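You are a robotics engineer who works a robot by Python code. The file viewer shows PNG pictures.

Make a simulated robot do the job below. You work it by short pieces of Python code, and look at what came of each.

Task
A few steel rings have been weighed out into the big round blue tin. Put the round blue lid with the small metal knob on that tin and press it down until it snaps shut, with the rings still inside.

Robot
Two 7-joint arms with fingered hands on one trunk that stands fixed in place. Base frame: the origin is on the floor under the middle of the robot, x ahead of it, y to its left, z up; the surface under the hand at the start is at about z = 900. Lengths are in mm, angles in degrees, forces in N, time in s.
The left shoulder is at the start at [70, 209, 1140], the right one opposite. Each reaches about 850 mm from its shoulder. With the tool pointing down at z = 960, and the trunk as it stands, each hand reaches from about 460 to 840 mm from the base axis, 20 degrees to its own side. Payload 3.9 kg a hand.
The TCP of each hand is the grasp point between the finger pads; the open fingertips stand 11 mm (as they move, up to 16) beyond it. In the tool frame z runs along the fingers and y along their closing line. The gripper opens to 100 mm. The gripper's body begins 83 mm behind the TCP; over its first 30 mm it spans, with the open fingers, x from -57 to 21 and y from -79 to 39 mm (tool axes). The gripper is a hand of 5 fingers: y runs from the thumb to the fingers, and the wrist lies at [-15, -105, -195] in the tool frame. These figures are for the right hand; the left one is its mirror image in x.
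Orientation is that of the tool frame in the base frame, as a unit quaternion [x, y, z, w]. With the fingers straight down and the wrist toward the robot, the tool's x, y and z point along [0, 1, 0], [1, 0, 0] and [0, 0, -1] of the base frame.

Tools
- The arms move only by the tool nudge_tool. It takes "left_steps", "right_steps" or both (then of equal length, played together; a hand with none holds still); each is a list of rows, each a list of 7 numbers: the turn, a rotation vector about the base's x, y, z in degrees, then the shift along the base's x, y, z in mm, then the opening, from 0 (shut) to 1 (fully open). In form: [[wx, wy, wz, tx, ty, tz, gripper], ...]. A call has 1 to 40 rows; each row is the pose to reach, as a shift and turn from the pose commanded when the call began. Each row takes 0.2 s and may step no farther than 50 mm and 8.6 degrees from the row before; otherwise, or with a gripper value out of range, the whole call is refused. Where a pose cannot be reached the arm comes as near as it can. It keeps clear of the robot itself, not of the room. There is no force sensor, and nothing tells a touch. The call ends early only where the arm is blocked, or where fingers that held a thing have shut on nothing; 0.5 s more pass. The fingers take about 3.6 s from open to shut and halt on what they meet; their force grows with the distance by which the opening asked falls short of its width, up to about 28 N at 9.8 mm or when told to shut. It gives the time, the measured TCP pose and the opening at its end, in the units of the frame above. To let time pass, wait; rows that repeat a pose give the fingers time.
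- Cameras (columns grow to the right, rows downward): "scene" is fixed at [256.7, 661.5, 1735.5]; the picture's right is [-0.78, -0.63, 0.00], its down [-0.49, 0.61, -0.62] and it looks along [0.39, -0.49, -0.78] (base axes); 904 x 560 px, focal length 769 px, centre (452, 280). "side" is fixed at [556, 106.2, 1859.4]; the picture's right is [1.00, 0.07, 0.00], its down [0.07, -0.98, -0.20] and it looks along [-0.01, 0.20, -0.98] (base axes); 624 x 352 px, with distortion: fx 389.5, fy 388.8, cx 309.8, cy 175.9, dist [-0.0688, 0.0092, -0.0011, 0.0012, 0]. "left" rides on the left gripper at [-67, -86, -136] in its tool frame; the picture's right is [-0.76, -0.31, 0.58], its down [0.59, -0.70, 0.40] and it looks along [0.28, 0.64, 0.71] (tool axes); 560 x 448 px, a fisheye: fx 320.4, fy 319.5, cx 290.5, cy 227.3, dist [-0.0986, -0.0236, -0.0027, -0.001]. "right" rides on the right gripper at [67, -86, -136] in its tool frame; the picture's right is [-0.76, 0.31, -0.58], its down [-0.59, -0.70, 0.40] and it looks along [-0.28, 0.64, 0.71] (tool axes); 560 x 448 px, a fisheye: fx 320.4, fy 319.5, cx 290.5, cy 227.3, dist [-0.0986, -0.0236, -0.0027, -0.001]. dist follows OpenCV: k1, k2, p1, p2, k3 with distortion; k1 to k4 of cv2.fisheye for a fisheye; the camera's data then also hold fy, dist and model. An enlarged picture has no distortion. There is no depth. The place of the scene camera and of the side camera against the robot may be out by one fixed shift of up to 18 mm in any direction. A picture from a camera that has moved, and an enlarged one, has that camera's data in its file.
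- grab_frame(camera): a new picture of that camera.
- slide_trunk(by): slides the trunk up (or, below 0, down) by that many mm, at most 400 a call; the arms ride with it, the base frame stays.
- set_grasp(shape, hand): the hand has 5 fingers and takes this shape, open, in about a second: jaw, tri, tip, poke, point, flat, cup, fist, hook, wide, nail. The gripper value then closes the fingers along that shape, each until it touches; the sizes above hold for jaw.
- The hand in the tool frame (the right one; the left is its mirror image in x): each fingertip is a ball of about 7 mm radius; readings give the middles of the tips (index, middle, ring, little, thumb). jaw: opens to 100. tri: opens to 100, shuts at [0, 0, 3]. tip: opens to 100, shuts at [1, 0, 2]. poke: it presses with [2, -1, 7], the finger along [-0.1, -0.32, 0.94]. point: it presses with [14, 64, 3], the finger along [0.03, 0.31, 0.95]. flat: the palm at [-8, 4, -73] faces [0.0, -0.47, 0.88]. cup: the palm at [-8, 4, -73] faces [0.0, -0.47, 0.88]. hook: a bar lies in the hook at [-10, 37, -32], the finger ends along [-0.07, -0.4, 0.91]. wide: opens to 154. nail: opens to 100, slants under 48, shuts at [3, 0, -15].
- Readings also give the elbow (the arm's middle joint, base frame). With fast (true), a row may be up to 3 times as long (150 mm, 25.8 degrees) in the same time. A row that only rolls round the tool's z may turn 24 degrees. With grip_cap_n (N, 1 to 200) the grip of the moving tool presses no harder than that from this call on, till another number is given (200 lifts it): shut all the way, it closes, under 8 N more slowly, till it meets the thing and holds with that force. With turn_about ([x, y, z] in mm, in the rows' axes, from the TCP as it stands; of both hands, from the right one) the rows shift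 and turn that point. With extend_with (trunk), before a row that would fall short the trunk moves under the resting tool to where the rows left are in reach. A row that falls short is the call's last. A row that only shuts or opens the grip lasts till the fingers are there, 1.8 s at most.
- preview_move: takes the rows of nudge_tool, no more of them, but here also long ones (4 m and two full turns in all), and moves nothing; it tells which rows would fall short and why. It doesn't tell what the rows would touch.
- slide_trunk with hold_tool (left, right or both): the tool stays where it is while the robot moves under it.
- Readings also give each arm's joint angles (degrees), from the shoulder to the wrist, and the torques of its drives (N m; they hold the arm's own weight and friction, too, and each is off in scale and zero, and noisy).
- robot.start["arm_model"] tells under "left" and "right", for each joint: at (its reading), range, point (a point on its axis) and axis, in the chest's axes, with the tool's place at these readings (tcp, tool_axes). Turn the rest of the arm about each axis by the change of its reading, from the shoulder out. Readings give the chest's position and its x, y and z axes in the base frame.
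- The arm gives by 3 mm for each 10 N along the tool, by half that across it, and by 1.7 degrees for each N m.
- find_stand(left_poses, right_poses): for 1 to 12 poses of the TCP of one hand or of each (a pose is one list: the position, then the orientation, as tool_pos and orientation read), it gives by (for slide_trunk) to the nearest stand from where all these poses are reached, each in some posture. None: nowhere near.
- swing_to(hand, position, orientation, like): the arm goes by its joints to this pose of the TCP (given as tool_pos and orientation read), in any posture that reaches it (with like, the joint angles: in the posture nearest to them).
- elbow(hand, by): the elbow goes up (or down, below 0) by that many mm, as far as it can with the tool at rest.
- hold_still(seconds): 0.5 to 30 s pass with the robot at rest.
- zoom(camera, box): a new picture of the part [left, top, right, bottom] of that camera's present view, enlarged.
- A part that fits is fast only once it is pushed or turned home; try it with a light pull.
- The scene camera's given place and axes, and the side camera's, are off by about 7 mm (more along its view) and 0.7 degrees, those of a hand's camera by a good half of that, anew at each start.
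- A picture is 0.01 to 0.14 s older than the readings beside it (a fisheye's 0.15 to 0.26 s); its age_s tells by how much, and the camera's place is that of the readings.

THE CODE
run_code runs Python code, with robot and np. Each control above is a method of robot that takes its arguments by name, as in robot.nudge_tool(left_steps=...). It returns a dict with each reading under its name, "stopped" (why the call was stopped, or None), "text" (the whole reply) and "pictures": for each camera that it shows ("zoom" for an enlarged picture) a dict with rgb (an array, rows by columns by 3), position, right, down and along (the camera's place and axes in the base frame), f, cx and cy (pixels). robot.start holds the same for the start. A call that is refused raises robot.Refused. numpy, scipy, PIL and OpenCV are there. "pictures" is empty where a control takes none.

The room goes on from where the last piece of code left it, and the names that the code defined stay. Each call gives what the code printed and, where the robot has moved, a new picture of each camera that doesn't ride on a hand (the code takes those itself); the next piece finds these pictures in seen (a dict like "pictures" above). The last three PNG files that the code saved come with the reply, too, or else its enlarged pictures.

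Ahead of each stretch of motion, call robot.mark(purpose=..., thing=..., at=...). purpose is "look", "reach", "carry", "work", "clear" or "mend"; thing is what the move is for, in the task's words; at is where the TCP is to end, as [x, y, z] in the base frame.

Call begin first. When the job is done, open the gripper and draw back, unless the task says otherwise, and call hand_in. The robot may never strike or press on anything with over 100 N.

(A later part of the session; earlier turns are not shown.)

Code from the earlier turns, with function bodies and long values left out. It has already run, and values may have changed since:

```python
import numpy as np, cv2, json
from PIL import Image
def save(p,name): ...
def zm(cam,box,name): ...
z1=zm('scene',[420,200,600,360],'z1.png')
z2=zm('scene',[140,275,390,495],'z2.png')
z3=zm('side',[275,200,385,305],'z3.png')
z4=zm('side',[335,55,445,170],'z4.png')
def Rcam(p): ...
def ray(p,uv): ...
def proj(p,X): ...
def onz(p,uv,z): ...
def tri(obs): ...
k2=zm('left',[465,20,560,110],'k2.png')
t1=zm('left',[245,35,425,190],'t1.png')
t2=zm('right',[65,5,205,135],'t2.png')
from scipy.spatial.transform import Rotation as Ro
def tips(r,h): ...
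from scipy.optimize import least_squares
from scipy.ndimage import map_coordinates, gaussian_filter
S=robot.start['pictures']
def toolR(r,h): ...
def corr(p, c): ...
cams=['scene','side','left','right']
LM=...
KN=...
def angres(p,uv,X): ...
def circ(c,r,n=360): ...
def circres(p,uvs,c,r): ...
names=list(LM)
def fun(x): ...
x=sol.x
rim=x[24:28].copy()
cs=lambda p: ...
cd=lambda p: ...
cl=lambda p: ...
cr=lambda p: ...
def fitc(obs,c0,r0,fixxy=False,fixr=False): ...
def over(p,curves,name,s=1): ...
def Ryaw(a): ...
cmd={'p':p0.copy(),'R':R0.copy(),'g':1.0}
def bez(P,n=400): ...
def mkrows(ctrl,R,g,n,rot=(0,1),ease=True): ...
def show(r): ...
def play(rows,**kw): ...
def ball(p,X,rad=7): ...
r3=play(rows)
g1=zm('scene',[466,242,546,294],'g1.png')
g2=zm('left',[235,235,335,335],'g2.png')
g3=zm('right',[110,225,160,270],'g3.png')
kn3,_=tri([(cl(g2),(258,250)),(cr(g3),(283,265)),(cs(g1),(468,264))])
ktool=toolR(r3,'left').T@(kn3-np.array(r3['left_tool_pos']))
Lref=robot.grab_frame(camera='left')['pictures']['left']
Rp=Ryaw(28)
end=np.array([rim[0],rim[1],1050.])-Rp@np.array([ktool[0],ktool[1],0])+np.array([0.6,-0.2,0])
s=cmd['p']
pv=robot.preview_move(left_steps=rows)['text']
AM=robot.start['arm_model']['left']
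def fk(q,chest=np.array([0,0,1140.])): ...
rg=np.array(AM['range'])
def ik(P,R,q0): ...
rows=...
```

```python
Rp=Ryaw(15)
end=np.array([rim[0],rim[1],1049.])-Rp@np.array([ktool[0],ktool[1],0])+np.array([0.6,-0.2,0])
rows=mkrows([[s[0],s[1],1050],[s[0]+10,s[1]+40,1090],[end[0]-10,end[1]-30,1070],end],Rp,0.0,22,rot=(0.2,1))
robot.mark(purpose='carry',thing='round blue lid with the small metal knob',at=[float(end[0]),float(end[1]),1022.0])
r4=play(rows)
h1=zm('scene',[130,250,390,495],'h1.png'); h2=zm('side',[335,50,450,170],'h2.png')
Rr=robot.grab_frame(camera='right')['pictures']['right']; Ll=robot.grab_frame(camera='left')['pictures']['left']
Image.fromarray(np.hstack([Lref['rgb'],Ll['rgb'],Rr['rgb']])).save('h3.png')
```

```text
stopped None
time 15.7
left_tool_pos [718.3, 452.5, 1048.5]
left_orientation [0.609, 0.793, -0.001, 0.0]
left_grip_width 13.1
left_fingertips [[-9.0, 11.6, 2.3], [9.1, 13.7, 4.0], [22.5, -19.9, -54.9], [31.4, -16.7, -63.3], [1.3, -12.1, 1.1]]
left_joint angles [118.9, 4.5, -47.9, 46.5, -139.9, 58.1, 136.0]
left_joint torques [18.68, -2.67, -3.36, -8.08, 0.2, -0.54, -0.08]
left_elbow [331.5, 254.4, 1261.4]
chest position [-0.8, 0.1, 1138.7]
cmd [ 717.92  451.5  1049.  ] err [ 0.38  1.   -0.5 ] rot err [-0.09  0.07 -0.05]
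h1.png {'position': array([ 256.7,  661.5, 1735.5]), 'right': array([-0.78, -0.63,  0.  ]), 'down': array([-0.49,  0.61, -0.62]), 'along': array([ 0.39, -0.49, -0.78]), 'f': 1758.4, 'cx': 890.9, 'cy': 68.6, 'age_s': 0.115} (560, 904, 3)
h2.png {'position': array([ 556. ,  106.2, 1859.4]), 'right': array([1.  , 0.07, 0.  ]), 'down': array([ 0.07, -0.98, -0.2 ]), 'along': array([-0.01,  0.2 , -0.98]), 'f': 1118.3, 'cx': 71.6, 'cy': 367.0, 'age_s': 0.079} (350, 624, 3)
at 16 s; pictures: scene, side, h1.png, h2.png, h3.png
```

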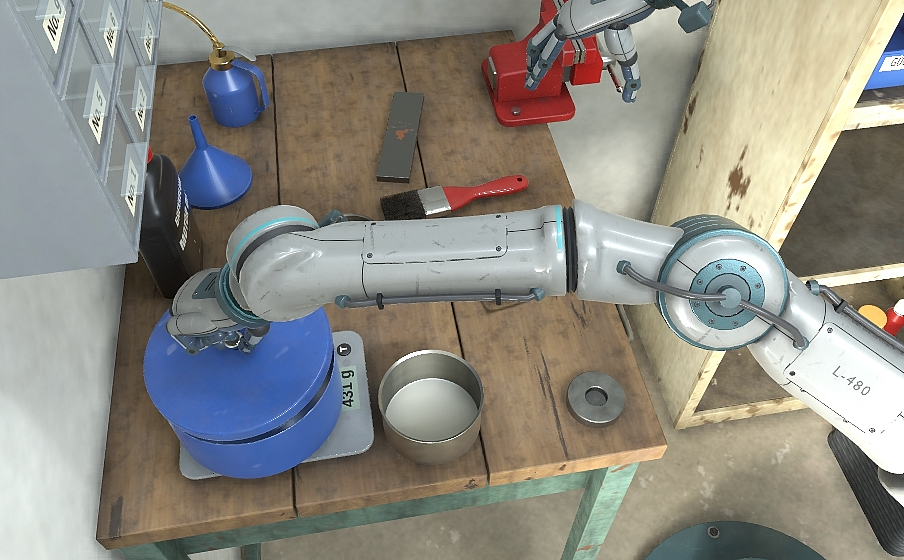

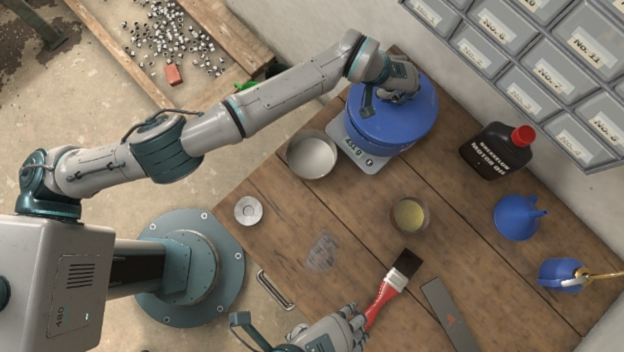

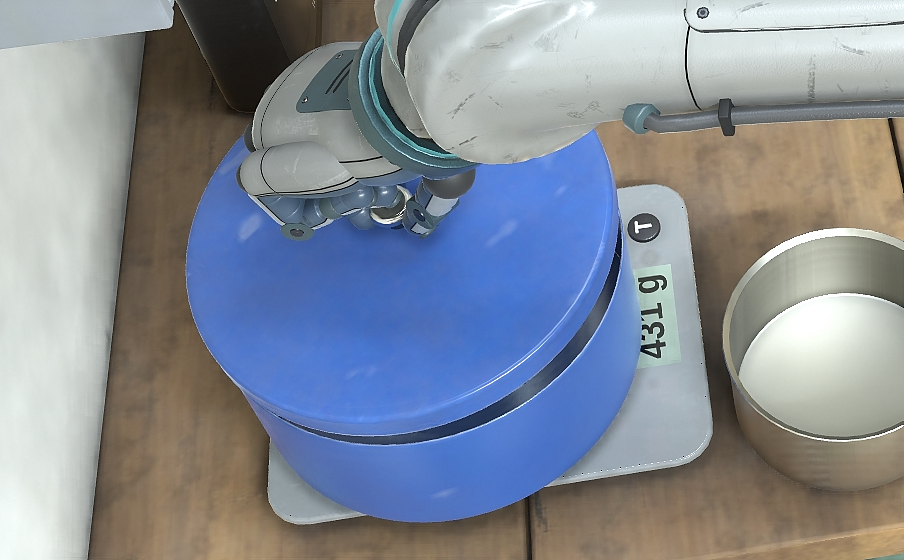

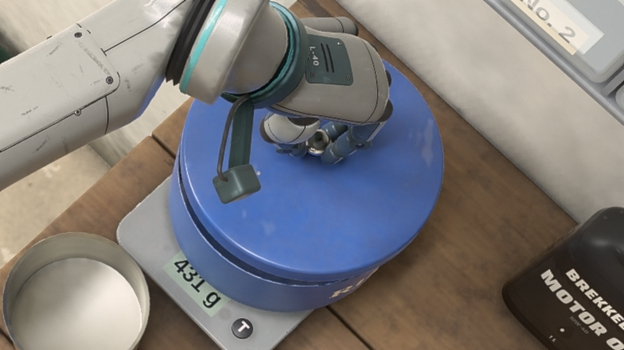

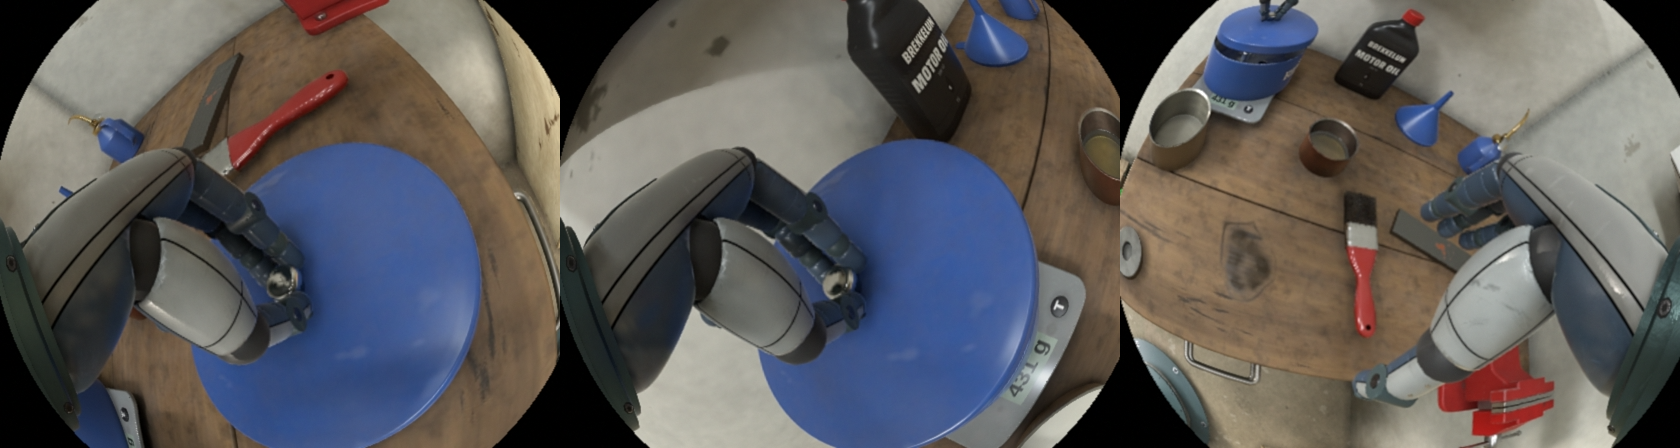

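```python
from scipy.spatial import ConvexHull
def lidpts(v,prof,n=360):
    R=Ro.from_rotvec([v[3],v[4],0],degrees=True).as_matrix()
    return np.vstack([circ([0,0,h],r,n) for r,h in prof])@R.T+v[:3]
def profile(m): return [(m[0],0),(m[0],m[1]-2.5),(m[0]-0.7,m[1]-0.7),(m[0]-2.5,m[1])]
def normproj(p,X,Rv):
    c=(X-p['position'])@Rv.T; return c[:,:2]/c[:,2:]
def virt(p,c):
    a=c-p['position'];D=np.linalg.norm(a);a=a/D;e1=np.cross(a,[1,0.3,0]);e1/=np.linalg.norm(e1);return np.array([e1,np.cross(a,e1),a]),D
def blue(p):
    im=p['rgb'].astype(float); return gaussian_filter(im[...,2]-im[...,0],0.7)
def edges(p,v,prof,w=6,thr=45):
    X=lidpts(v,prof); Rv,D=virt(p,v[:3]); H=ConvexHull(normproj(p,X,Rv)); U=proj(p,X[H.vertices]); B=blue(p); c=U.mean(0); out=[]
    for i in range(0,len(U),3):
        t=U[(i+1)%len(U)]-U[i-1]; n=np.array([t[1],-t[0]])/np.linalg.norm(t); n*=np.sign(n@(U[i]-c))
        ss=np.arange(-w-3,w+3.01,0.25); Q=U[i]+ss[:,None]*n
        if Q.min()<1 or Q[:,0].max()>B.shape[1]-2 or Q[:,1].max()>B.shape[0]-2: continue
        b=map_coordinates(B,[Q[:,1]-.5,Q[:,0]-.5],order=1); g=np.gradient(b); j=12+np.argmin(g[12:-12])
        if b[j-10]-b[j+10]>thr and b[j+10]<30 and b[j-10]>45: out.append(Q[j])
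    return np.array(out)
def silres(p,uv,v,prof,c0):
    Rv,D=virt(p,c0); H=ConvexHull(normproj(p,lidpts(v,prof),Rv)); q=normproj(p,p['position']+ray(p,uv),Rv)
    return (q@H.equations[:,:2].T+H.equations[:,2]).max(1)*D
def fitlid(ps,v0,m0,freem=False,level=False,ws=(14,5,3)):
    v=np.array(v0,float);m=np.array(m0,float)
    for w in ws:
        E=[edges(p,v,profile(m),w) for p in ps]; c0=v[:3].copy()
        def f(y):
            vv=y[:5]*([1,1,1,0,0] if level else 1); mm=y[5:] if freem else m
            return np.concatenate([silres(p,e,vv,profile(mm),c0) for p,e in zip(ps,E) if len(e)])
        so=least_squares(f,np.r_[v,m],loss='soft_l1',f_scale=0.4); v=so.x[:5]; m=so.x[5:] if freem else m
    print('pose',v,'model',m,'n',[len(e) for e in E],'med res',[round(float(np.median(np.abs(silres(p,e,v,profile(m),c0)))),2) for p,e in zip(ps,E) if len(e)])
    return v,m,E
v0,M,_=fitlid([cs(z1),cd(z3),cl(k2),cr(S['right'])],[601,114.4,901.5,0,0],[100,15.5],freem=True,level=True,ws=(6,3))
fitlid([cs(z1)],v0,M,freem=False,level=False,ws=(4,3)); fitlid([cs(z1),cd(z3),cr(S['right'])],v0,M,ws=(4,3))
h3=zm('right',[80,0,205,125],'h3.png')
ps=[cs(h1),cd(h2),cr(h3),cl(Ll)]
v4,_,E=fitlid(ps,[718,452,1021,0,0],M)
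fitlid(ps[:3],v4,M,ws=(5,3)); fitlid(ps[:2],v4,M,ws=(5,3)); fitlid(ps[3:],v4,M,ws=(5,3)); fitlid([cl(Lref)],v0,M,ws=(8,3))
for i,n in ((0,'o1.png'),(1,'o2.png'),(2,'o3.png')):
    over(ps[i],[(lidpts(v4,profile(M)[:1],90),(255,255,0)),(lidpts(v4,profile(M)[2:3],90),(0,255,0)),(circ(rim[:3],rim[3],90),(255,0,0))],n,1.5 if i==0 else 2)
```

```text
pose [    600.92     114.57     902.47 -107504.39  -33057.81] model [99.78 14.84] n [39, 121, 49, 122] med res [3.5, 3.34, 6.85, 4.66]
pose [    602.04     113.18     911.79 -112392.85   -4658.75] model [99.78 14.84] n [33] med res [0.23]
pose [    600.98     114.72     915.39 -107536.36  -33049.92] model [99.78 14.84] n [110, 120, 121] med res [0.21, 0.31, 0.41]
h3.png {'position': array([ 489.3,   21. , 1294.2]), 'right': array([ 0.61, -0.54,  0.58]), 'down': array([-0.36, -0.84, -0.4 ]), 'along': array([ 0.7 ,  0.03, -0.71]), 'f': 301.9, 'cx': 647.3, 'cy': 647.3, 'age_s': 0.232} (560, 560, 3)
pose [ 719.91  450.91 1021.72   -3.22    0.49] model [99.78 14.84] n [39, 46, 90, 68] med res [0.46, 0.34, 0.29, 0.95]
pose [ 720.04  450.87 1021.36   -3.05    0.73] model [99.78 14.84] n [39, 46, 91] med res [0.42, 0.33, 0.22]
pose [ 719.82  451.37 1020.34   -6.2    -1.87] model [99.78 14.84] n [40, 51] med res [0.35, 0.36]
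pose [ 719.44  451.65 1023.4    -4.85    0.05] model [99.78 14.84] n [67] med res [0.16]
pose [    599.72     115.9      914.44 -107734.63  -32392.55] model [99.78 14.84] n [52] med res [0.16]
at 16 s; pictures: o1.png, o2.png, o3.png
```

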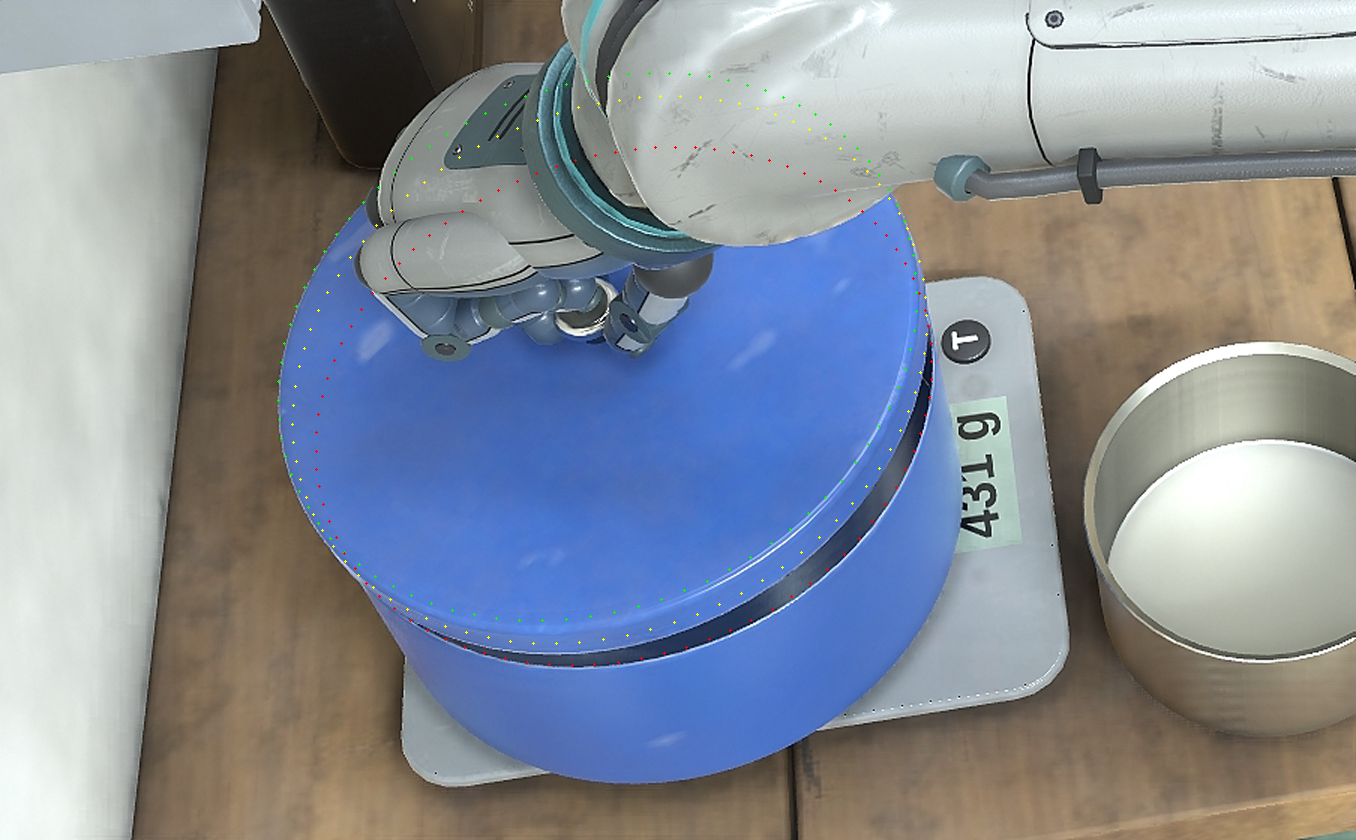

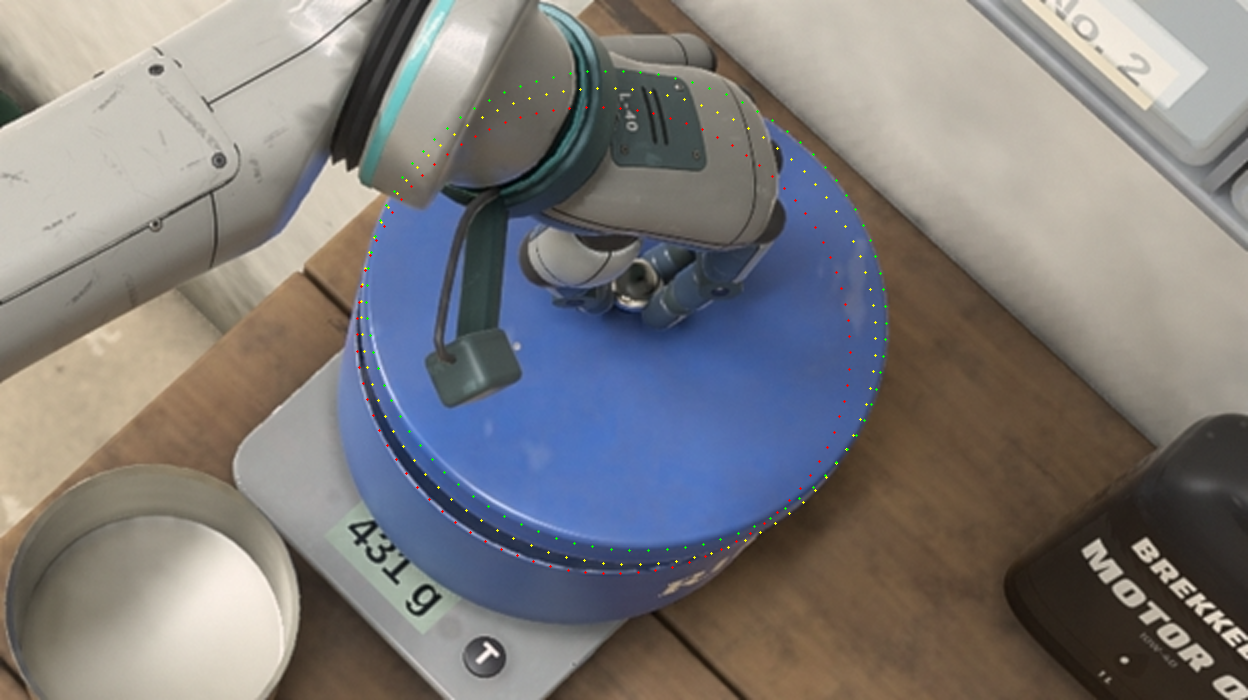

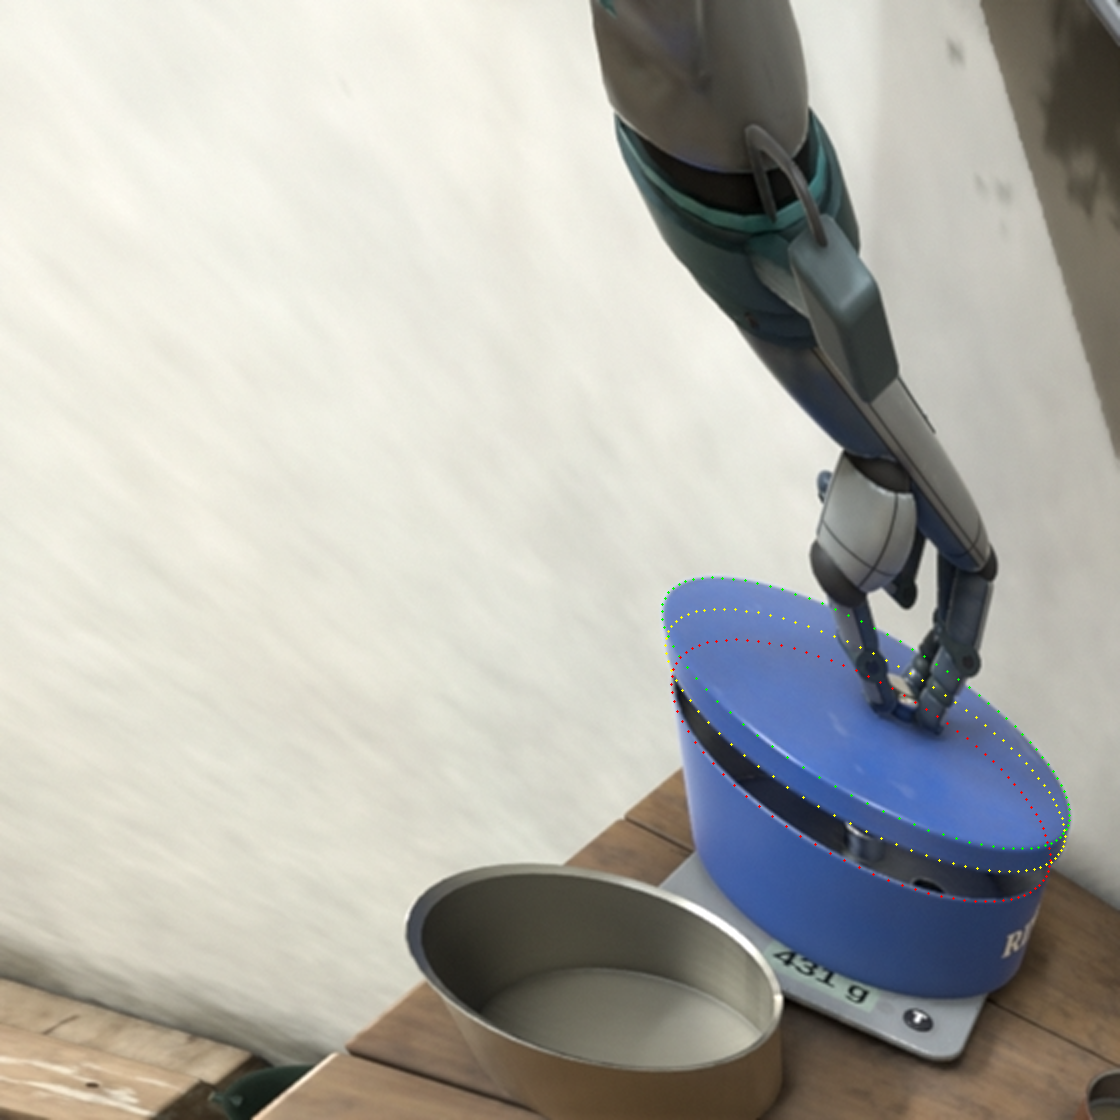

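```python
def arc_edges(p,X,c,sign,w=6,thr=35,near=0.45):
    # edges along the near arc of circle X; sign +1: blue inside (up) -> dark outside (down)
    U=proj(p,X); B=gaussian_filter(p['rgb'][...,2].astype(float),0.6) ; B2=blue(p); cu=proj(p,c)[0]; d=p['position'][:2]-c[:2]; d/=np.linalg.norm(d); out=[]
    for i in range(0,len(U),2):
        e=X[i,:2]-c[:2]
        if e@d/np.linalg.norm(e)<near: continue
        t=U[(i+1)%len(U)]-U[i-1]; n=np.array([t[1],-t[0]])/np.linalg.norm(t); n*=np.sign(n@(U[i]-cu))
        ss=np.arange(-w-3,w+3.01,0.25); Q=U[i]+ss[:,None]*n
        b=sign*map_coordinates(B,[Q[:,1]-.5,Q[:,0]-.5],order=1); g=np.gradient(b); j=12+np.argmin(g[12:-12])
        if b[j-8]-b[j+8]>thr: out.append(Q[j])
    return np.array(out)
def tcircres(p,uv,v,r):
    R=Ro.from_rotvec([v[3],v[4],0],degrees=True).as_matrix(); d=ray(p,uv)@R; o=(p['position']-v[:3])@R
    P=o-d*(o[2]/d[:,2])[:,None]; n=np.linalg.norm(P[:,:2],axis=1); u=P/n[:,None]; t=np.c_[-u[:,1],u[:,0],0*n]; m=np.cross(t,d); m/=np.linalg.norm(m,axis=1)[:,None]
    return (n-r)*np.abs((u*m).sum(1))
def fitlid2(ps,v,m,bot,ws=(8,4,3),freem=False):
    v=np.array(v,float);m=np.array(m,float);m0=m.copy()
    for w in ws:
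        E=[edges(p,v,profile(m),w) for p in ps]; c0=v[:3].copy()
        Eb=[arc_edges(p,lidpts(v,profile(m)[:1]),c0,1,w) for p in bot]
        def parts(y):
            mm=y[5:] if freem else m
            return [silres(p,e,y,profile(mm),c0) for p,e in zip(ps,E) if len(e)]+[tcircres(p,e,y,mm[0]) for p,e in zip(bot,Eb) if len(e)]
        so=least_squares(lambda y:np.concatenate(parts(y)+[0.1*(y[5:]-m0)]),np.r_[v,m],loss='cauchy',f_scale=0.5); v=so.x[:5]; m=so.x[5:]
    print('pose',v,'m',m,'n',[len(e) for e in E+Eb],'med',[round(float(np.median(q)),2) for q in parts(so.x)],'mad',[round(float(np.median(np.abs(q))),2) for q in parts(so.x)])
    return v,m
v0=np.array([601,114.5,902,0,0])
v0,M=fitlid2([cs(z1),cd(z3),cl(k2),cr(S['right'])],v0,[100,15],[],ws=(5,3),freem=True)
vr,_=fitlid2([cl(Lref)],v0,M,[],ws=(6,3))
vl,_=fitlid2([cl(Ll)],[719.4,451.6,1022,-4.8,0],M,[],ws=(6,3))
v4,_=fitlid2(ps[:3],[719.4,451.3,1020,-4.8,0],M,ps[:3])
fitlid2(ps[:3],v4,M,ps[:3],freem=True); fitlid2(ps[:2],v4,M,ps[:2])
# tin rim in the same pictures
Er=[arc_edges(p,circ(rim[:3],rim[3]),rim[:3],-1,3) for p in ps[:3]]
print([ (len(e),np.median(circres(p,e,rim[:3],rim[3])).round(2)) for p,e in zip(ps,Er)])
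for i,n in ((0,'o1.png'),(1,'o2.png'),(2,'o3.png')):
    over(ps[i],[(lidpts(v4,profile(M)[:1],90),(255,255,0)),(lidpts(v4,profile(M)[2:3],90),(0,255,0)),(circ(rim[:3],rim[3],90),(255,0,0))],n,1.5 if i==0 else 2)
```

```text
pose [600.95 114.44 901.11  -0.01  -0.09] m [99.85 15.85] n [111, 120, 109, 122] med [-0.15, 0.18, -0.0, -0.33] mad [0.79, 0.2, 0.18, 0.37]
pose [599.84 116.13 902.15  -0.54   0.06] m [99.85 15.85] n [80] med [0.02] mad [0.07]
pose [ 719.57  451.66 1022.28   -4.81    0.09] m [99.85 15.85] n [68] med [-0.01] mad [0.17]
pose [ 719.88  450.98 1020.69   -3.45    0.89] m [99.85 15.85] n [40, 46, 92, 24, 45, 52] med [-0.13, 0.05, -0.01, 1.32, -0.02, 0.01] mad [0.36, 0.34, 0.3, 1.32, 0.35, 0.25]
pose [ 719.57  450.83 1016.46   -5.67    2.22] m [99.87 22.53] n [42, 43, 88, 59, 44, 53] med [-0.08, 0.1, -0.47, 0.83, -0.21, 0.02] mad [0.35, 0.21, 1.01, 0.83, 0.22, 0.32]
pose [ 720.17  451.24 1018.86   -5.54   -1.19] m [99.85 15.85] n [43, 50, 58, 42] med [0.04, 0.19, 0.07, -0.22] mad [0.31, 0.21, 0.13, 0.25]
[(59, np.float64(0.84)), (43, np.float64(-0.79)), (59, np.float64(-1.58))]
at 16 s; pictures: o1.png, o2.png, o3.png
```

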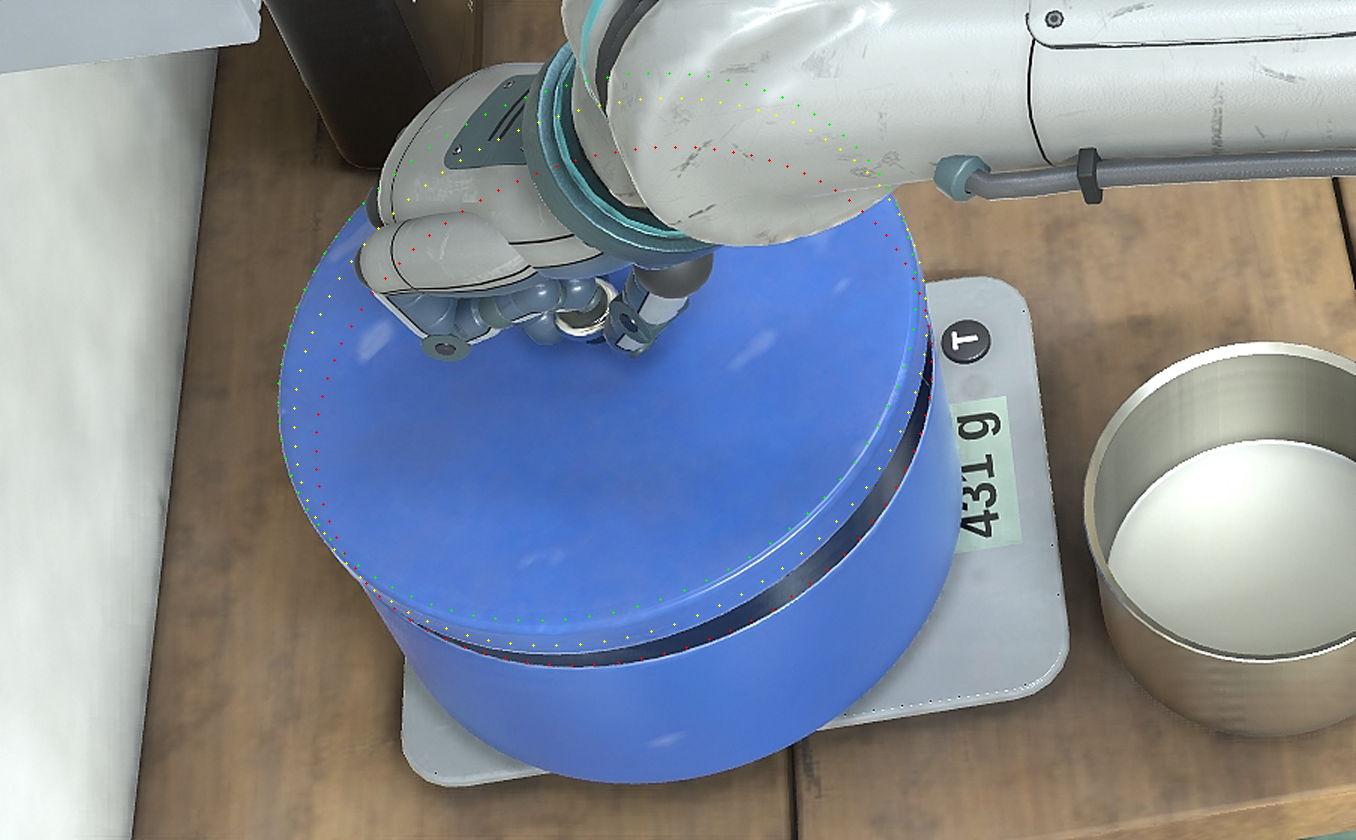

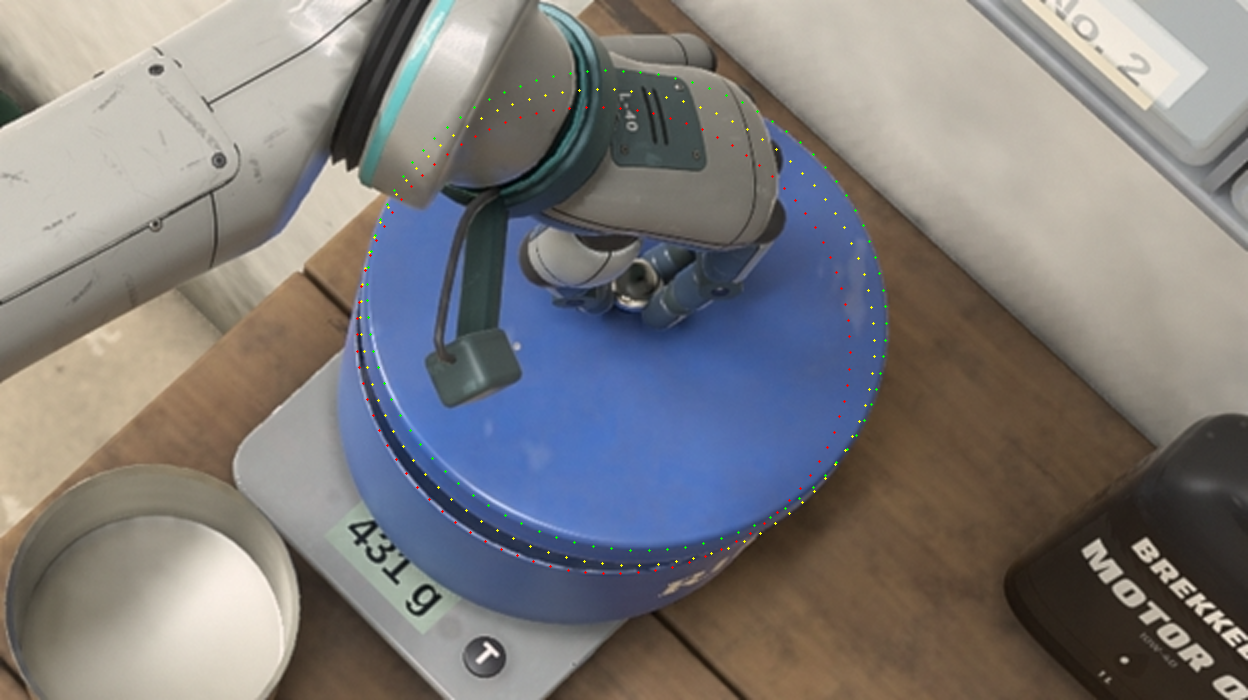

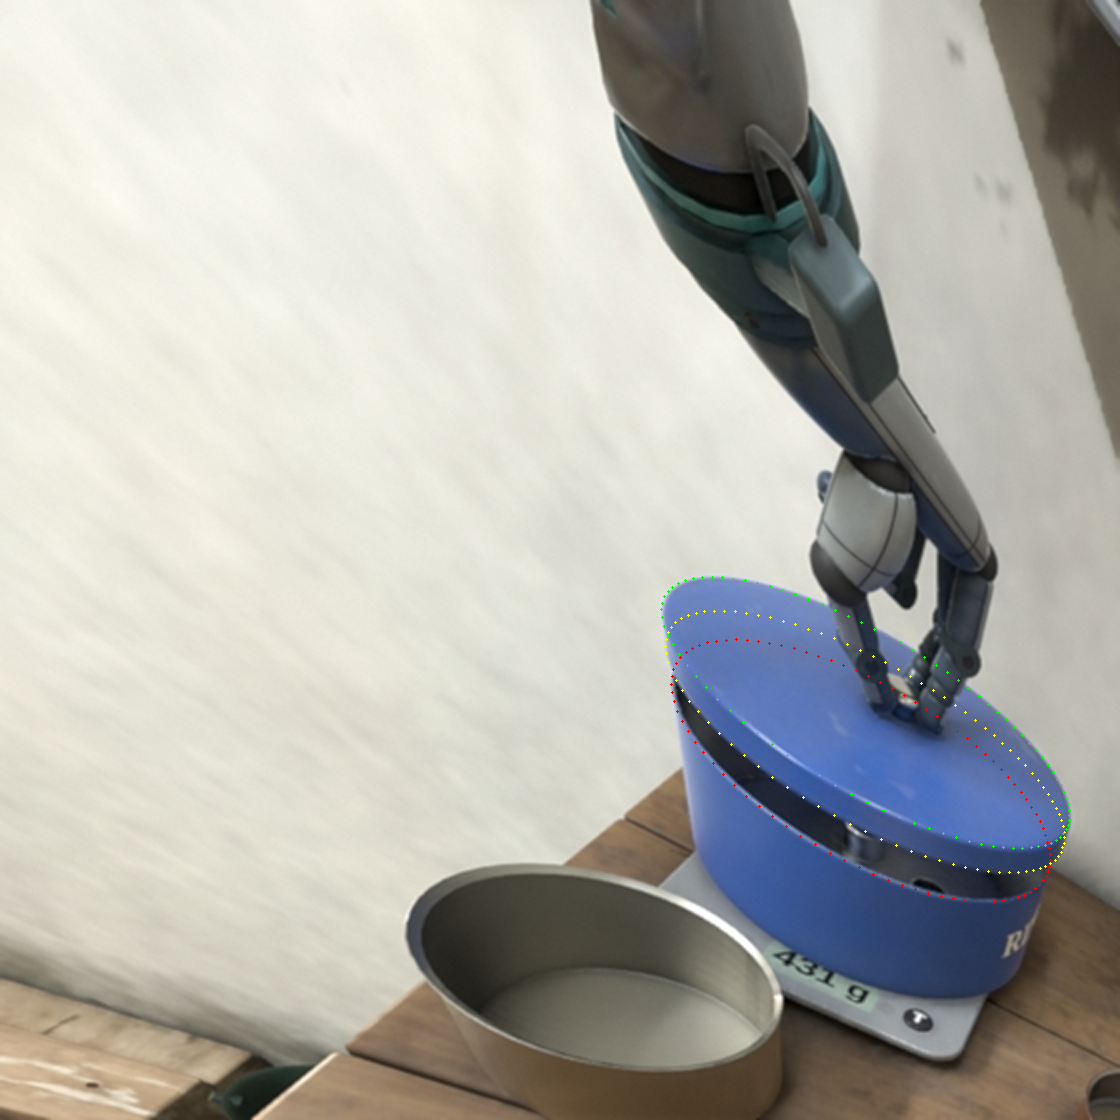

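```python
def ridge(p,X,w=4,thr=18,near=None,c=None):
    U=proj(p,X); B=gaussian_filter(p['rgb'][...,:2].astype(float).mean(2),0.6); out=[]
    for i in range(0,len(U),3):
        if near is not None:
            d=p['position'][:2]-c[:2]; e=X[i,:2]-c[:2]
            if e@d/np.linalg.norm(e)/np.linalg.norm(d)<near: continue
        t=U[(i+1)%len(U)]-U[i-1]; t/=np.linalg.norm(t); n=np.array([t[1],-t[0]])
        ss=np.arange(-w-2,w+2.01,0.25); Q=U[i]+ss[:,None]*n
        b=np.mean([map_coordinates(B,[Q[:,1]-.5+k*t[1],Q[:,0]-.5+k*t[0]],order=1) for k in(-1,0,1)],0)
        sc=np.minimum(b[8:-8]-b[:-16],b[8:-8]-b[16:]); j=np.argmax(sc)
        if sc[j]>thr: out.append(Q[j+8])
    return np.array(out)
cf={'scene':cs,'side':cd,'left':cl,'right':cr}
RX=circ(rim[:3],rim[3])
RIM2=[(c,p,ridge(cf[c](p),RX,w=4 if c=='scene' else 2.5,thr=12),0) for c,p in (('scene',z2),('side',z4),('left',t1),('right',t2))]
RIM2+=[(c,p,ridge(cf[c](p),RX,w=3,thr=8,near=0.4,c=rim[:3]),k) for c,p,k in (('scene',h1,0),('side',h2,0),('right',h3,1))]
print([(c,len(e)) for c,p,e,k in RIM2])
L0=[(c,p,edges(cf[c](p),v0,profile(M),4),0) for c,p in (('scene',z1),('side',z3),('left',k2),('right',S['right']))]
vv=np.array([719.9,451.1,1019.8,-4.5,0])
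L1=[(c,p,edges(cf[c](p),vv,profile(M),4),k) for c,p,k in (('scene',h1,0),('side',h2,0),('right',h3,1),('left',Ll,2))]
B1=[(c,p,arc_edges(cf[c](p),lidpts(vv,profile(M)[:1]),vv[:3],1,4),k) for c,p,k in (('scene',h1,0),('side',h2,0),('right',h3,1))]
LM2={n:[(c,p,uv,0) for c,p,uv in o] for n,o in LM.items()}
LM2['T']+=[('right',h3,(459,510),1),('left',Ll,(499.5,306.5),2)]
nP=len(names)*3
def parts(y):
    C={c:y[6*i:6*i+6] for i,c in enumerate(cams)}; rm=y[24:28]; sh=y[28:31]; P=y[31:31+nP].reshape(-1,3); z=y[31+nP:]
    a0=np.r_[z[:3],0,0]; a1=z[3:8]; m=z[8:10]; ex=[np.zeros(6),z[10:16],z[16:22]]
    cc=lambda c,p,k:corr(p,C[c]+ex[k]); r={}
    r['lm']=np.concatenate([angres(cc(c,p,k),uv,X)/0.5 for n,X in zip(names,P) for c,p,uv,k in LM2[n]])
    r['tips']=np.concatenate([angres(cc(c,p,0),uv,X)/1.3 for c,p,uv,X in KN])
    for i,(c,p,e,k) in enumerate(RIM2):
        if len(e): r['rim%d'%i+c]=circres(cc(c,p,k),e,rm[:3],rm[3])/0.6
    for c,p,e,k in L0: r['l0'+c]=silres(cc(c,p,k),e,a0,profile(m),v0[:3])/0.8
    for c,p,e,k in L1: r['l1'+c]=silres(cc(c,p,k),e,a1,profile(m),vv[:3])/0.6
    for c,p,e,k in B1: r['b1'+c]=tcircres(cc(c,p,k),e,a1,m[0])/0.6
    pr=[]
    for c in cams:
        fx=c in('scene','side'); pr+=list(C[c][:3]/(0.5 if fx else 0.3))+list((C[c][3:]-(Rcam(S[c])@sh if fx else 0))/(np.array([5,5,8]) if fx else np.array([2.5,2.5,4])))
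    r['pr']=np.r_[pr,sh/10,ex[1]/[.05,.05,.05,.4,.4,.4],ex[2]/[.1,.1,.1,.8,.8,.8],(P[0][:2]-a0[:2])/0.2]
    return r
y0=np.r_[x,v0[:3],vv,M,np.zeros(12)]
so=least_squares(lambda y:np.concatenate(list(parts(y).values())),y0,loss='soft_l1',f_scale=1.0,max_nfev=12); y=so.x
for k,q in parts(y).items(): print(k,len(q),round(np.median(q),2),round(np.median(np.abs(q)),2))
print('rim',y[24:28],'lid0',y[31+nP:34+nP],'lid now',y[34+nP:39+nP],'m',y[39+nP:41+nP],'ex',y[41+nP:]); print(y[:24].reshape(4,6)); print(y[31:34])
```

```text
[('scene', 105), ('side', 53), ('left', 76), ('right', 29), ('scene', 42), ('side', 36), ('right', 35)]
lm 44 -0.0 0.42
tips 22 -0.12 0.32
rim0scene 105 -0.02 0.16
rim1side 53 -0.08 0.17
rim2left 76 -0.11 0.27
rim3right 29 -0.02 0.7
rim4scene 42 -0.07 0.16
rim5side 36 0.15 0.22
rim6right 35 0.37 0.59
l0scene 112 -0.03 0.1
l0side 120 -0.01 0.11
l0left 109 -0.1 0.13
l0right 122 -0.0 0.28
l1scene 41 -0.11 0.3
l1side 48 0.01 0.64
l1right 92 -0.17 0.45
l1left 68 -0.02 0.35
b1scene 58 0.22 0.22
b1side 45 0.05 0.27
b1right 53 0.09 0.37
pr 41 0.04 0.67
rim [ 717.13  451.27 1002.87   97.43] lid0 [600.46 113.93 900.93] lid now [ 719.71  451.06 1019.22   -4.21    0.45] m [99.86 16.46] ex [ 0.    0.06 -0.04  0.09 -0.17 -0.31 -0.34 -0.01  0.16  1.15 -0.41  0.64]
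[[-0.67  0.67  0.45 -9.96  4.4   5.85]
 [-0.38 -0.2   0.02  7.84 -5.83 19.09]
 [ 0.2   0.23 -0.28  2.12  1.16  4.3 ]
 [ 0.07  0.39 -0.1  -5.06  0.94 -2.56]]
[600.39 113.93 934.24]
at 16 s; pictures: none, as the robot has not moved
```

```python
CC={c:y[6*i:6*i+6].copy() for i,c in enumerate(cams)}; CC['right']+=y[41+nP:47+nP]; CC['left']+=y[47+nP:53+nP]
rim=y[24:28].copy(); v4=y[34+nP:39+nP].copy(); M=y[39+nP:41+nP].copy()
def lidrows(r,v,target,n,g=0.0):
    tcp=np.array(r['left_tool_pos']); rows=[]
    for u in np.arange(1,n+1)/n:
        e=(1-np.cos(np.pi*u))/2; a=min(1,e*1.3); rv=-np.array([v[3],v[4],0])*a
        d=(np.array(target)-v[:3])*[a,a,e]; P=v[:3]+d+Ro.from_rotvec(rv,degrees=True).apply(tcp-v[:3])
        rows.append([*map(float,rv),*map(float,P-tcp),g])
    return rows
rows=lidrows(r4,v4,rim[:3]+[0,0,4],5); print(np.array(rows))
r5=play(rows)
def zq(cam,box): return robot.zoom(camera=cam,box=box)['pictures']['zoom']
def look():
    a=zq('scene',[130,270,390,490]); b=zq('side',[335,60,450,172]); c=zq('right',[80,0,205,125]); d=robot.grab_frame(camera='left')['pictures']['left']
    return [cs(a),cd(b),cr(c),cl(d)]
def draw(ps,v):
    for i,n in ((0,'o1.png'),(1,'o2.png'),(2,'o3.png')):
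        over(ps[i],[] if v is None else [(lidpts(v,profile(M)[:1],60),(255,255,0)),(circ(rim[:3],rim[3],60),(255,0,0))],n,(1.4,2,3.5)[i])
    Image.open('o3.png').crop((1060,860,1960,1960)).save('o3.png')
ps5=look()
v5,_=fitlid2(ps5,np.r_[rim[:3]+[0,0,4],0,0],M,ps5[:3],ws=(5,3,3)); fitlid2(ps5[:3],v5,M,[],ws=(3,)); fitlid2(ps5[:2],v5,M,ps5[:2],ws=(3,)); fitlid2(ps5[3:],v5,M,[],ws=(3,)); print(rim)
draw(ps5,v5)
```

```text
[[  0.52  -0.06  -0.    -0.35  -0.24  -1.17   0.  ]
 [  1.89  -0.2   -0.    -1.26  -0.88  -4.24   0.  ]
 [  3.58  -0.38  -0.    -2.39  -1.66  -8.06   0.  ]
 [  4.21  -0.45  -0.    -2.81  -1.95 -11.15   0.  ]
 [  4.21  -0.45  -0.    -2.81  -1.95 -12.33   0.  ]]
stopped None
time 17.0
left_tool_pos [714.3, 448.6, 1037.6]
left_orientation [0.608, 0.793, 0.031, -0.017]
left_grip_width 13.0
left_fingertips [[-9.8, 9.9, 2.2], [14.1, 13.2, 4.4], [22.5, -19.9, -54.9], [31.4, -16.7, -63.3], [-0.1, -9.8, 0.7]]
left_joint angles [120.1, 0.8, -47.4, 53.4, -137.2, 50.8, 134.8]
left_joint torques [18.84, -2.26, -4.24, -7.85, -0.01, -0.53, -0.13]
left_elbow [328.5, 232.2, 1267.6]
chest position [-1.1, -0.2, 1138.7]
cmd [ 715.11  449.55 1036.67] err [-0.81 -0.95  0.93] rot err [-0.2  -0.17  0.04]
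pose [ 717.14  454.89 1007.18   -1.23   -0.89] m [99.86 16.46] n [39, 59, 68, 41, 3, 37, 25] med [-0.2, 0.12, -0.07, 1.13, -0.23, -1.88, -0.09] mad [0.43, 0.45, 0.64, 2.09, 0.91, 1.88, 0.61]
pose [ 717.73  454.33 1006.13   -0.43   -1.2 ] m [99.86 16.46] n [39, 59, 68] med [0.1, -0.05, -0.01] mad [0.36, 0.51, 0.4]
pose [ 716.35  454.71 1013.07   -1.79    2.62] m [99.86 16.46] n [39, 59, 3, 37] med [-0.16, 0.16, 1.01, -0.26] mad [0.23, 0.2, 1.01, 0.35]
pose [ 716.03  454.23 1006.83    1.09    0.46] m [99.86 16.46] n [40] med [-0.0] mad [0.17]
[ 717.13  451.27 1002.87   97.43]
at 17 s; pictures: scene, side, o1.png, o2.png, o3.png
```

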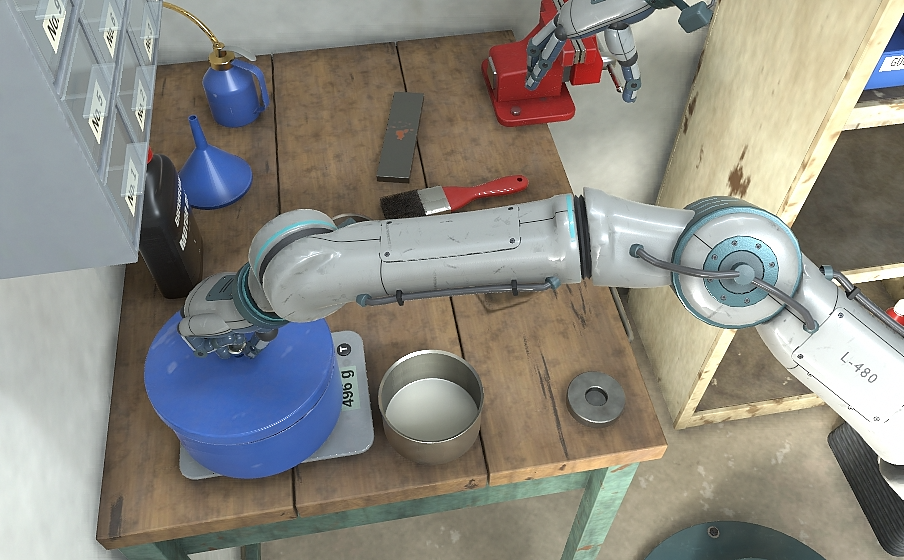

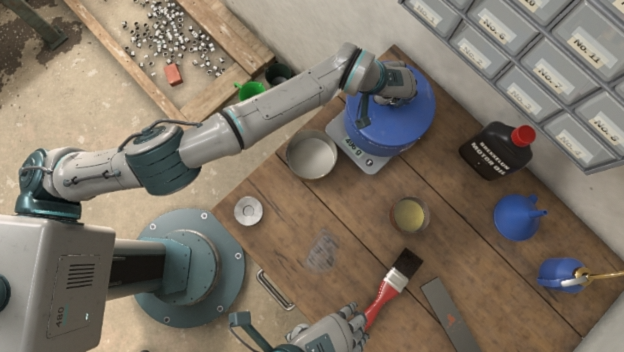

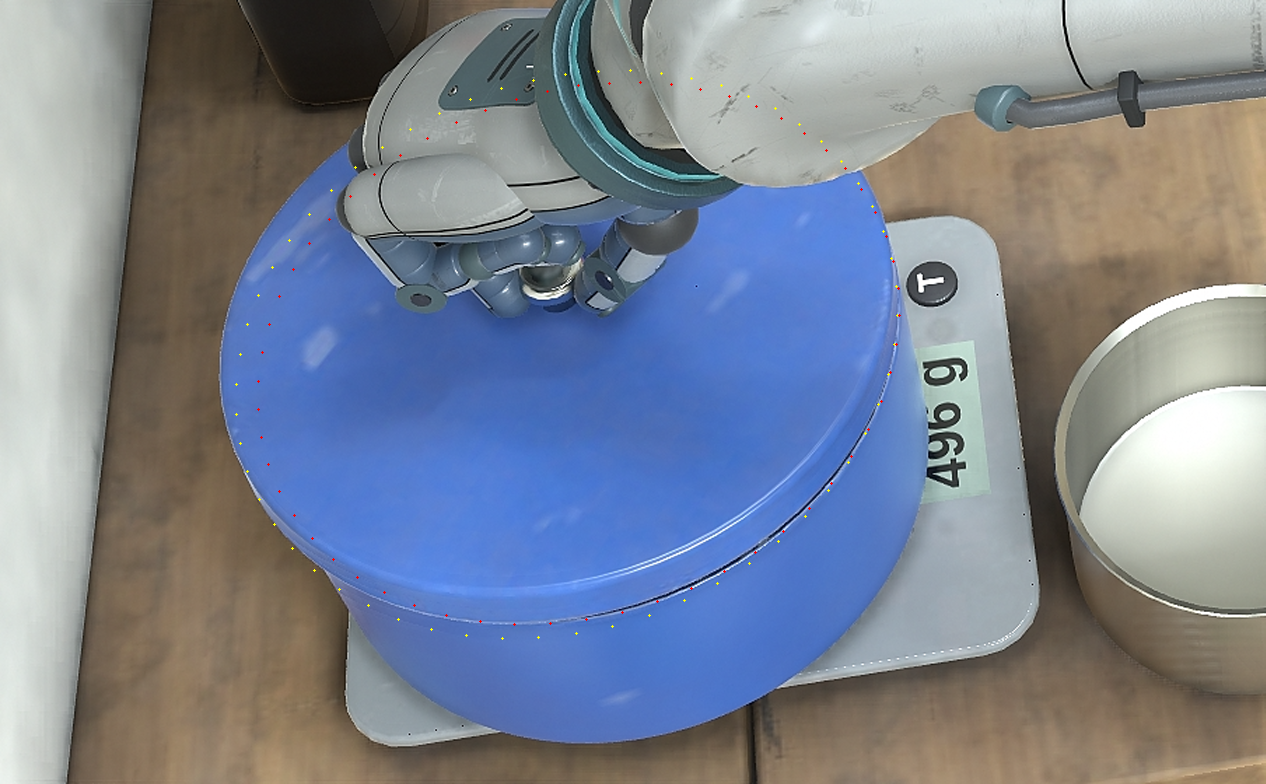

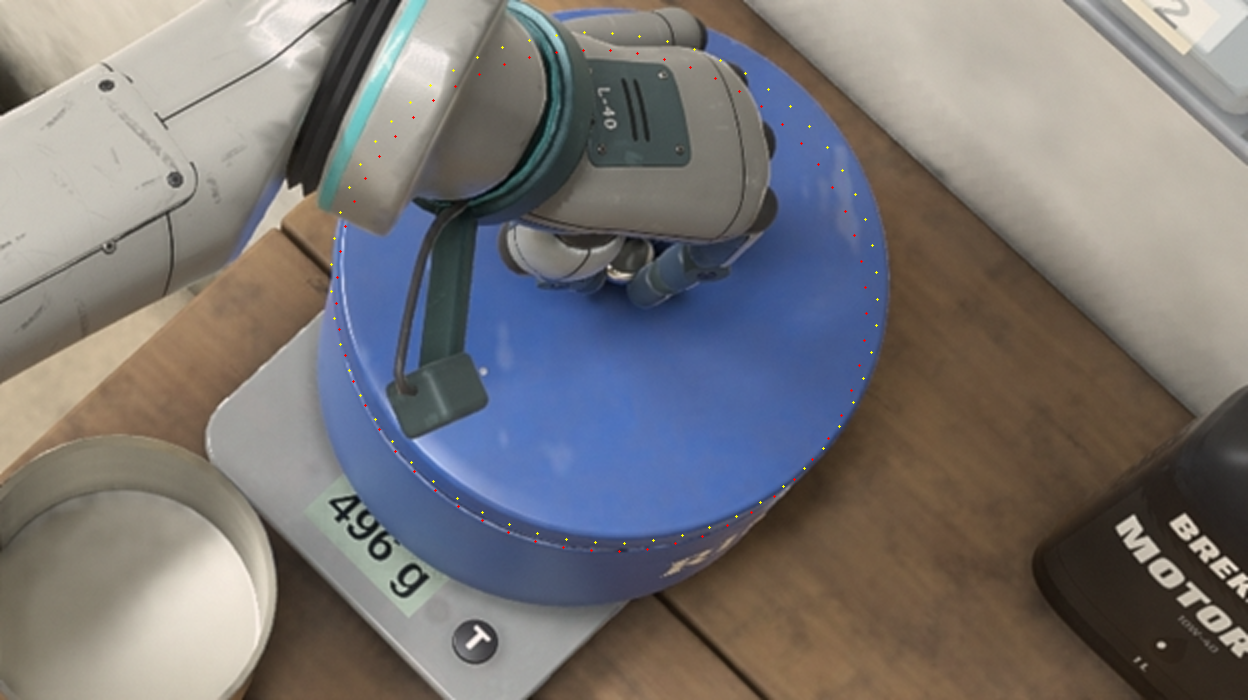

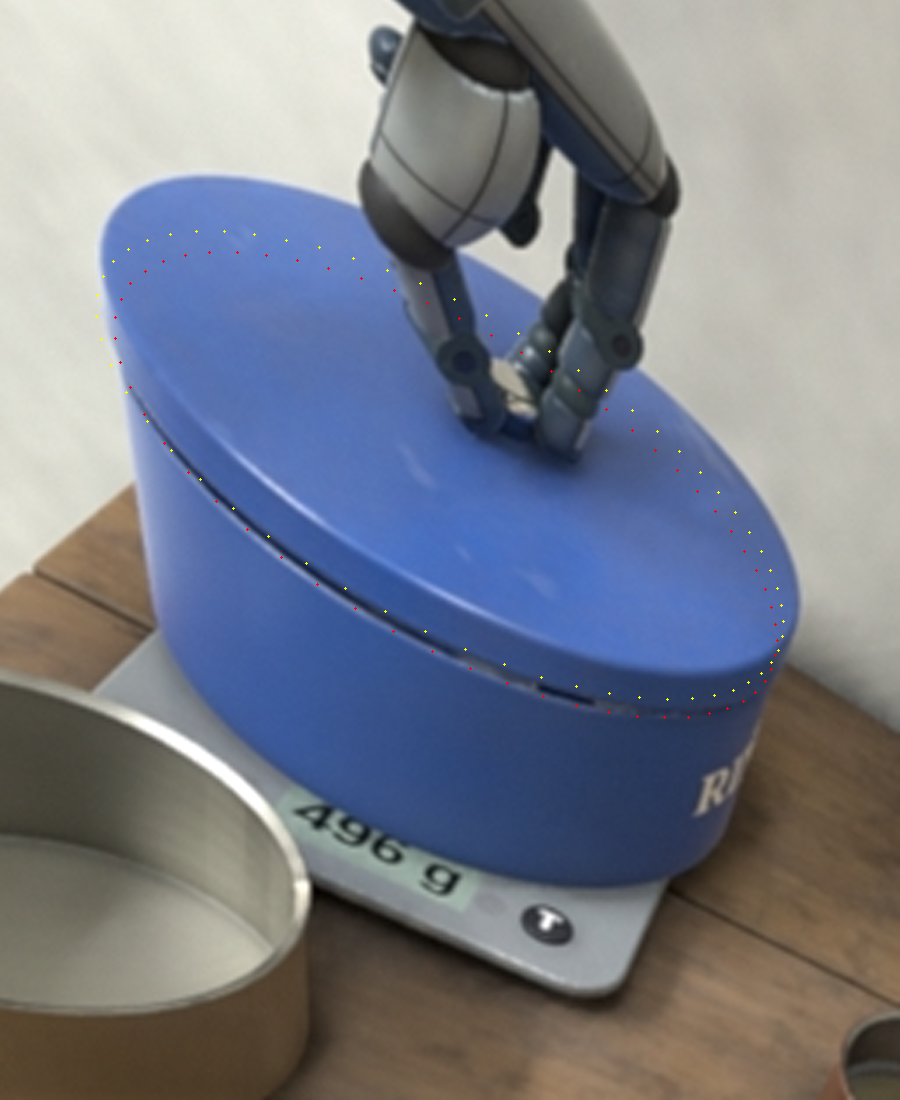

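```python
vl,_=fitlid2(ps5[3:],[716,454,1008,0,3],M,[],ws=(14,8,4,3))
va,_=fitlid2(ps5,vl,M,[],ws=(8,4,3)); vb,_=fitlid2(ps5[:3],vl,M,[],ws=(8,4,3)); vc,_=fitlid2(ps5,va,M,ps5[:3],ws=(3,3))
over(ps5[3],[(lidpts(va,profile(M)[1:2],90),(255,255,0))],'o4.png',2)
g2=zm('left',[235,235,335,335],'g2.png')
over(ps5[0],[(lidpts(va,profile(M)[:1],60),(255,255,0)),(lidpts(va,profile(M)[2:3],60),(0,255,0))],'o1.png',1.4)
```

```text
pose [ 716.41  454.29 1007.42    1.92    1.36] m [99.86 16.46] n [63] med [0.01] mad [0.02]
pose [ 717.47  454.52 1007.26    2.47    1.54] m [99.86 16.46] n [41, 57, 44, 65] med [0.13, 0.11, 1.22, -0.06] mad [0.13, 0.18, 2.27, 0.25]
pose [ 717.59  454.37 1006.12   -0.35   -1.28] m [99.86 16.46] n [40, 64, 68] med [0.13, 0.01, -0.08] mad [0.32, 0.51, 0.4]
pose [ 717.36  454.62 1007.61    1.98    1.54] m [99.86 16.46] n [40, 59, 45, 63, 19, 17, 16] med [0.17, 0.14, 1.22, -0.16, 0.03, -2.18, -0.03] mad [0.18, 0.18, 2.18, 0.33, 0.07, 2.18, 0.38]
g2.png {'position': array([ 646.6,  353.7, 1164.4]), 'right': array([-0.09, -0.77, -0.63]), 'down': array([-0.83,  0.41, -0.38]), 'along': array([ 0.55,  0.49, -0.67]), 'f': 1664.4, 'cx': 311.4, 'cy': -40.2, 'age_s': 0.172} (560, 560, 3)
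at 17 s; pictures: o4.png, g2.png, o1.png
```

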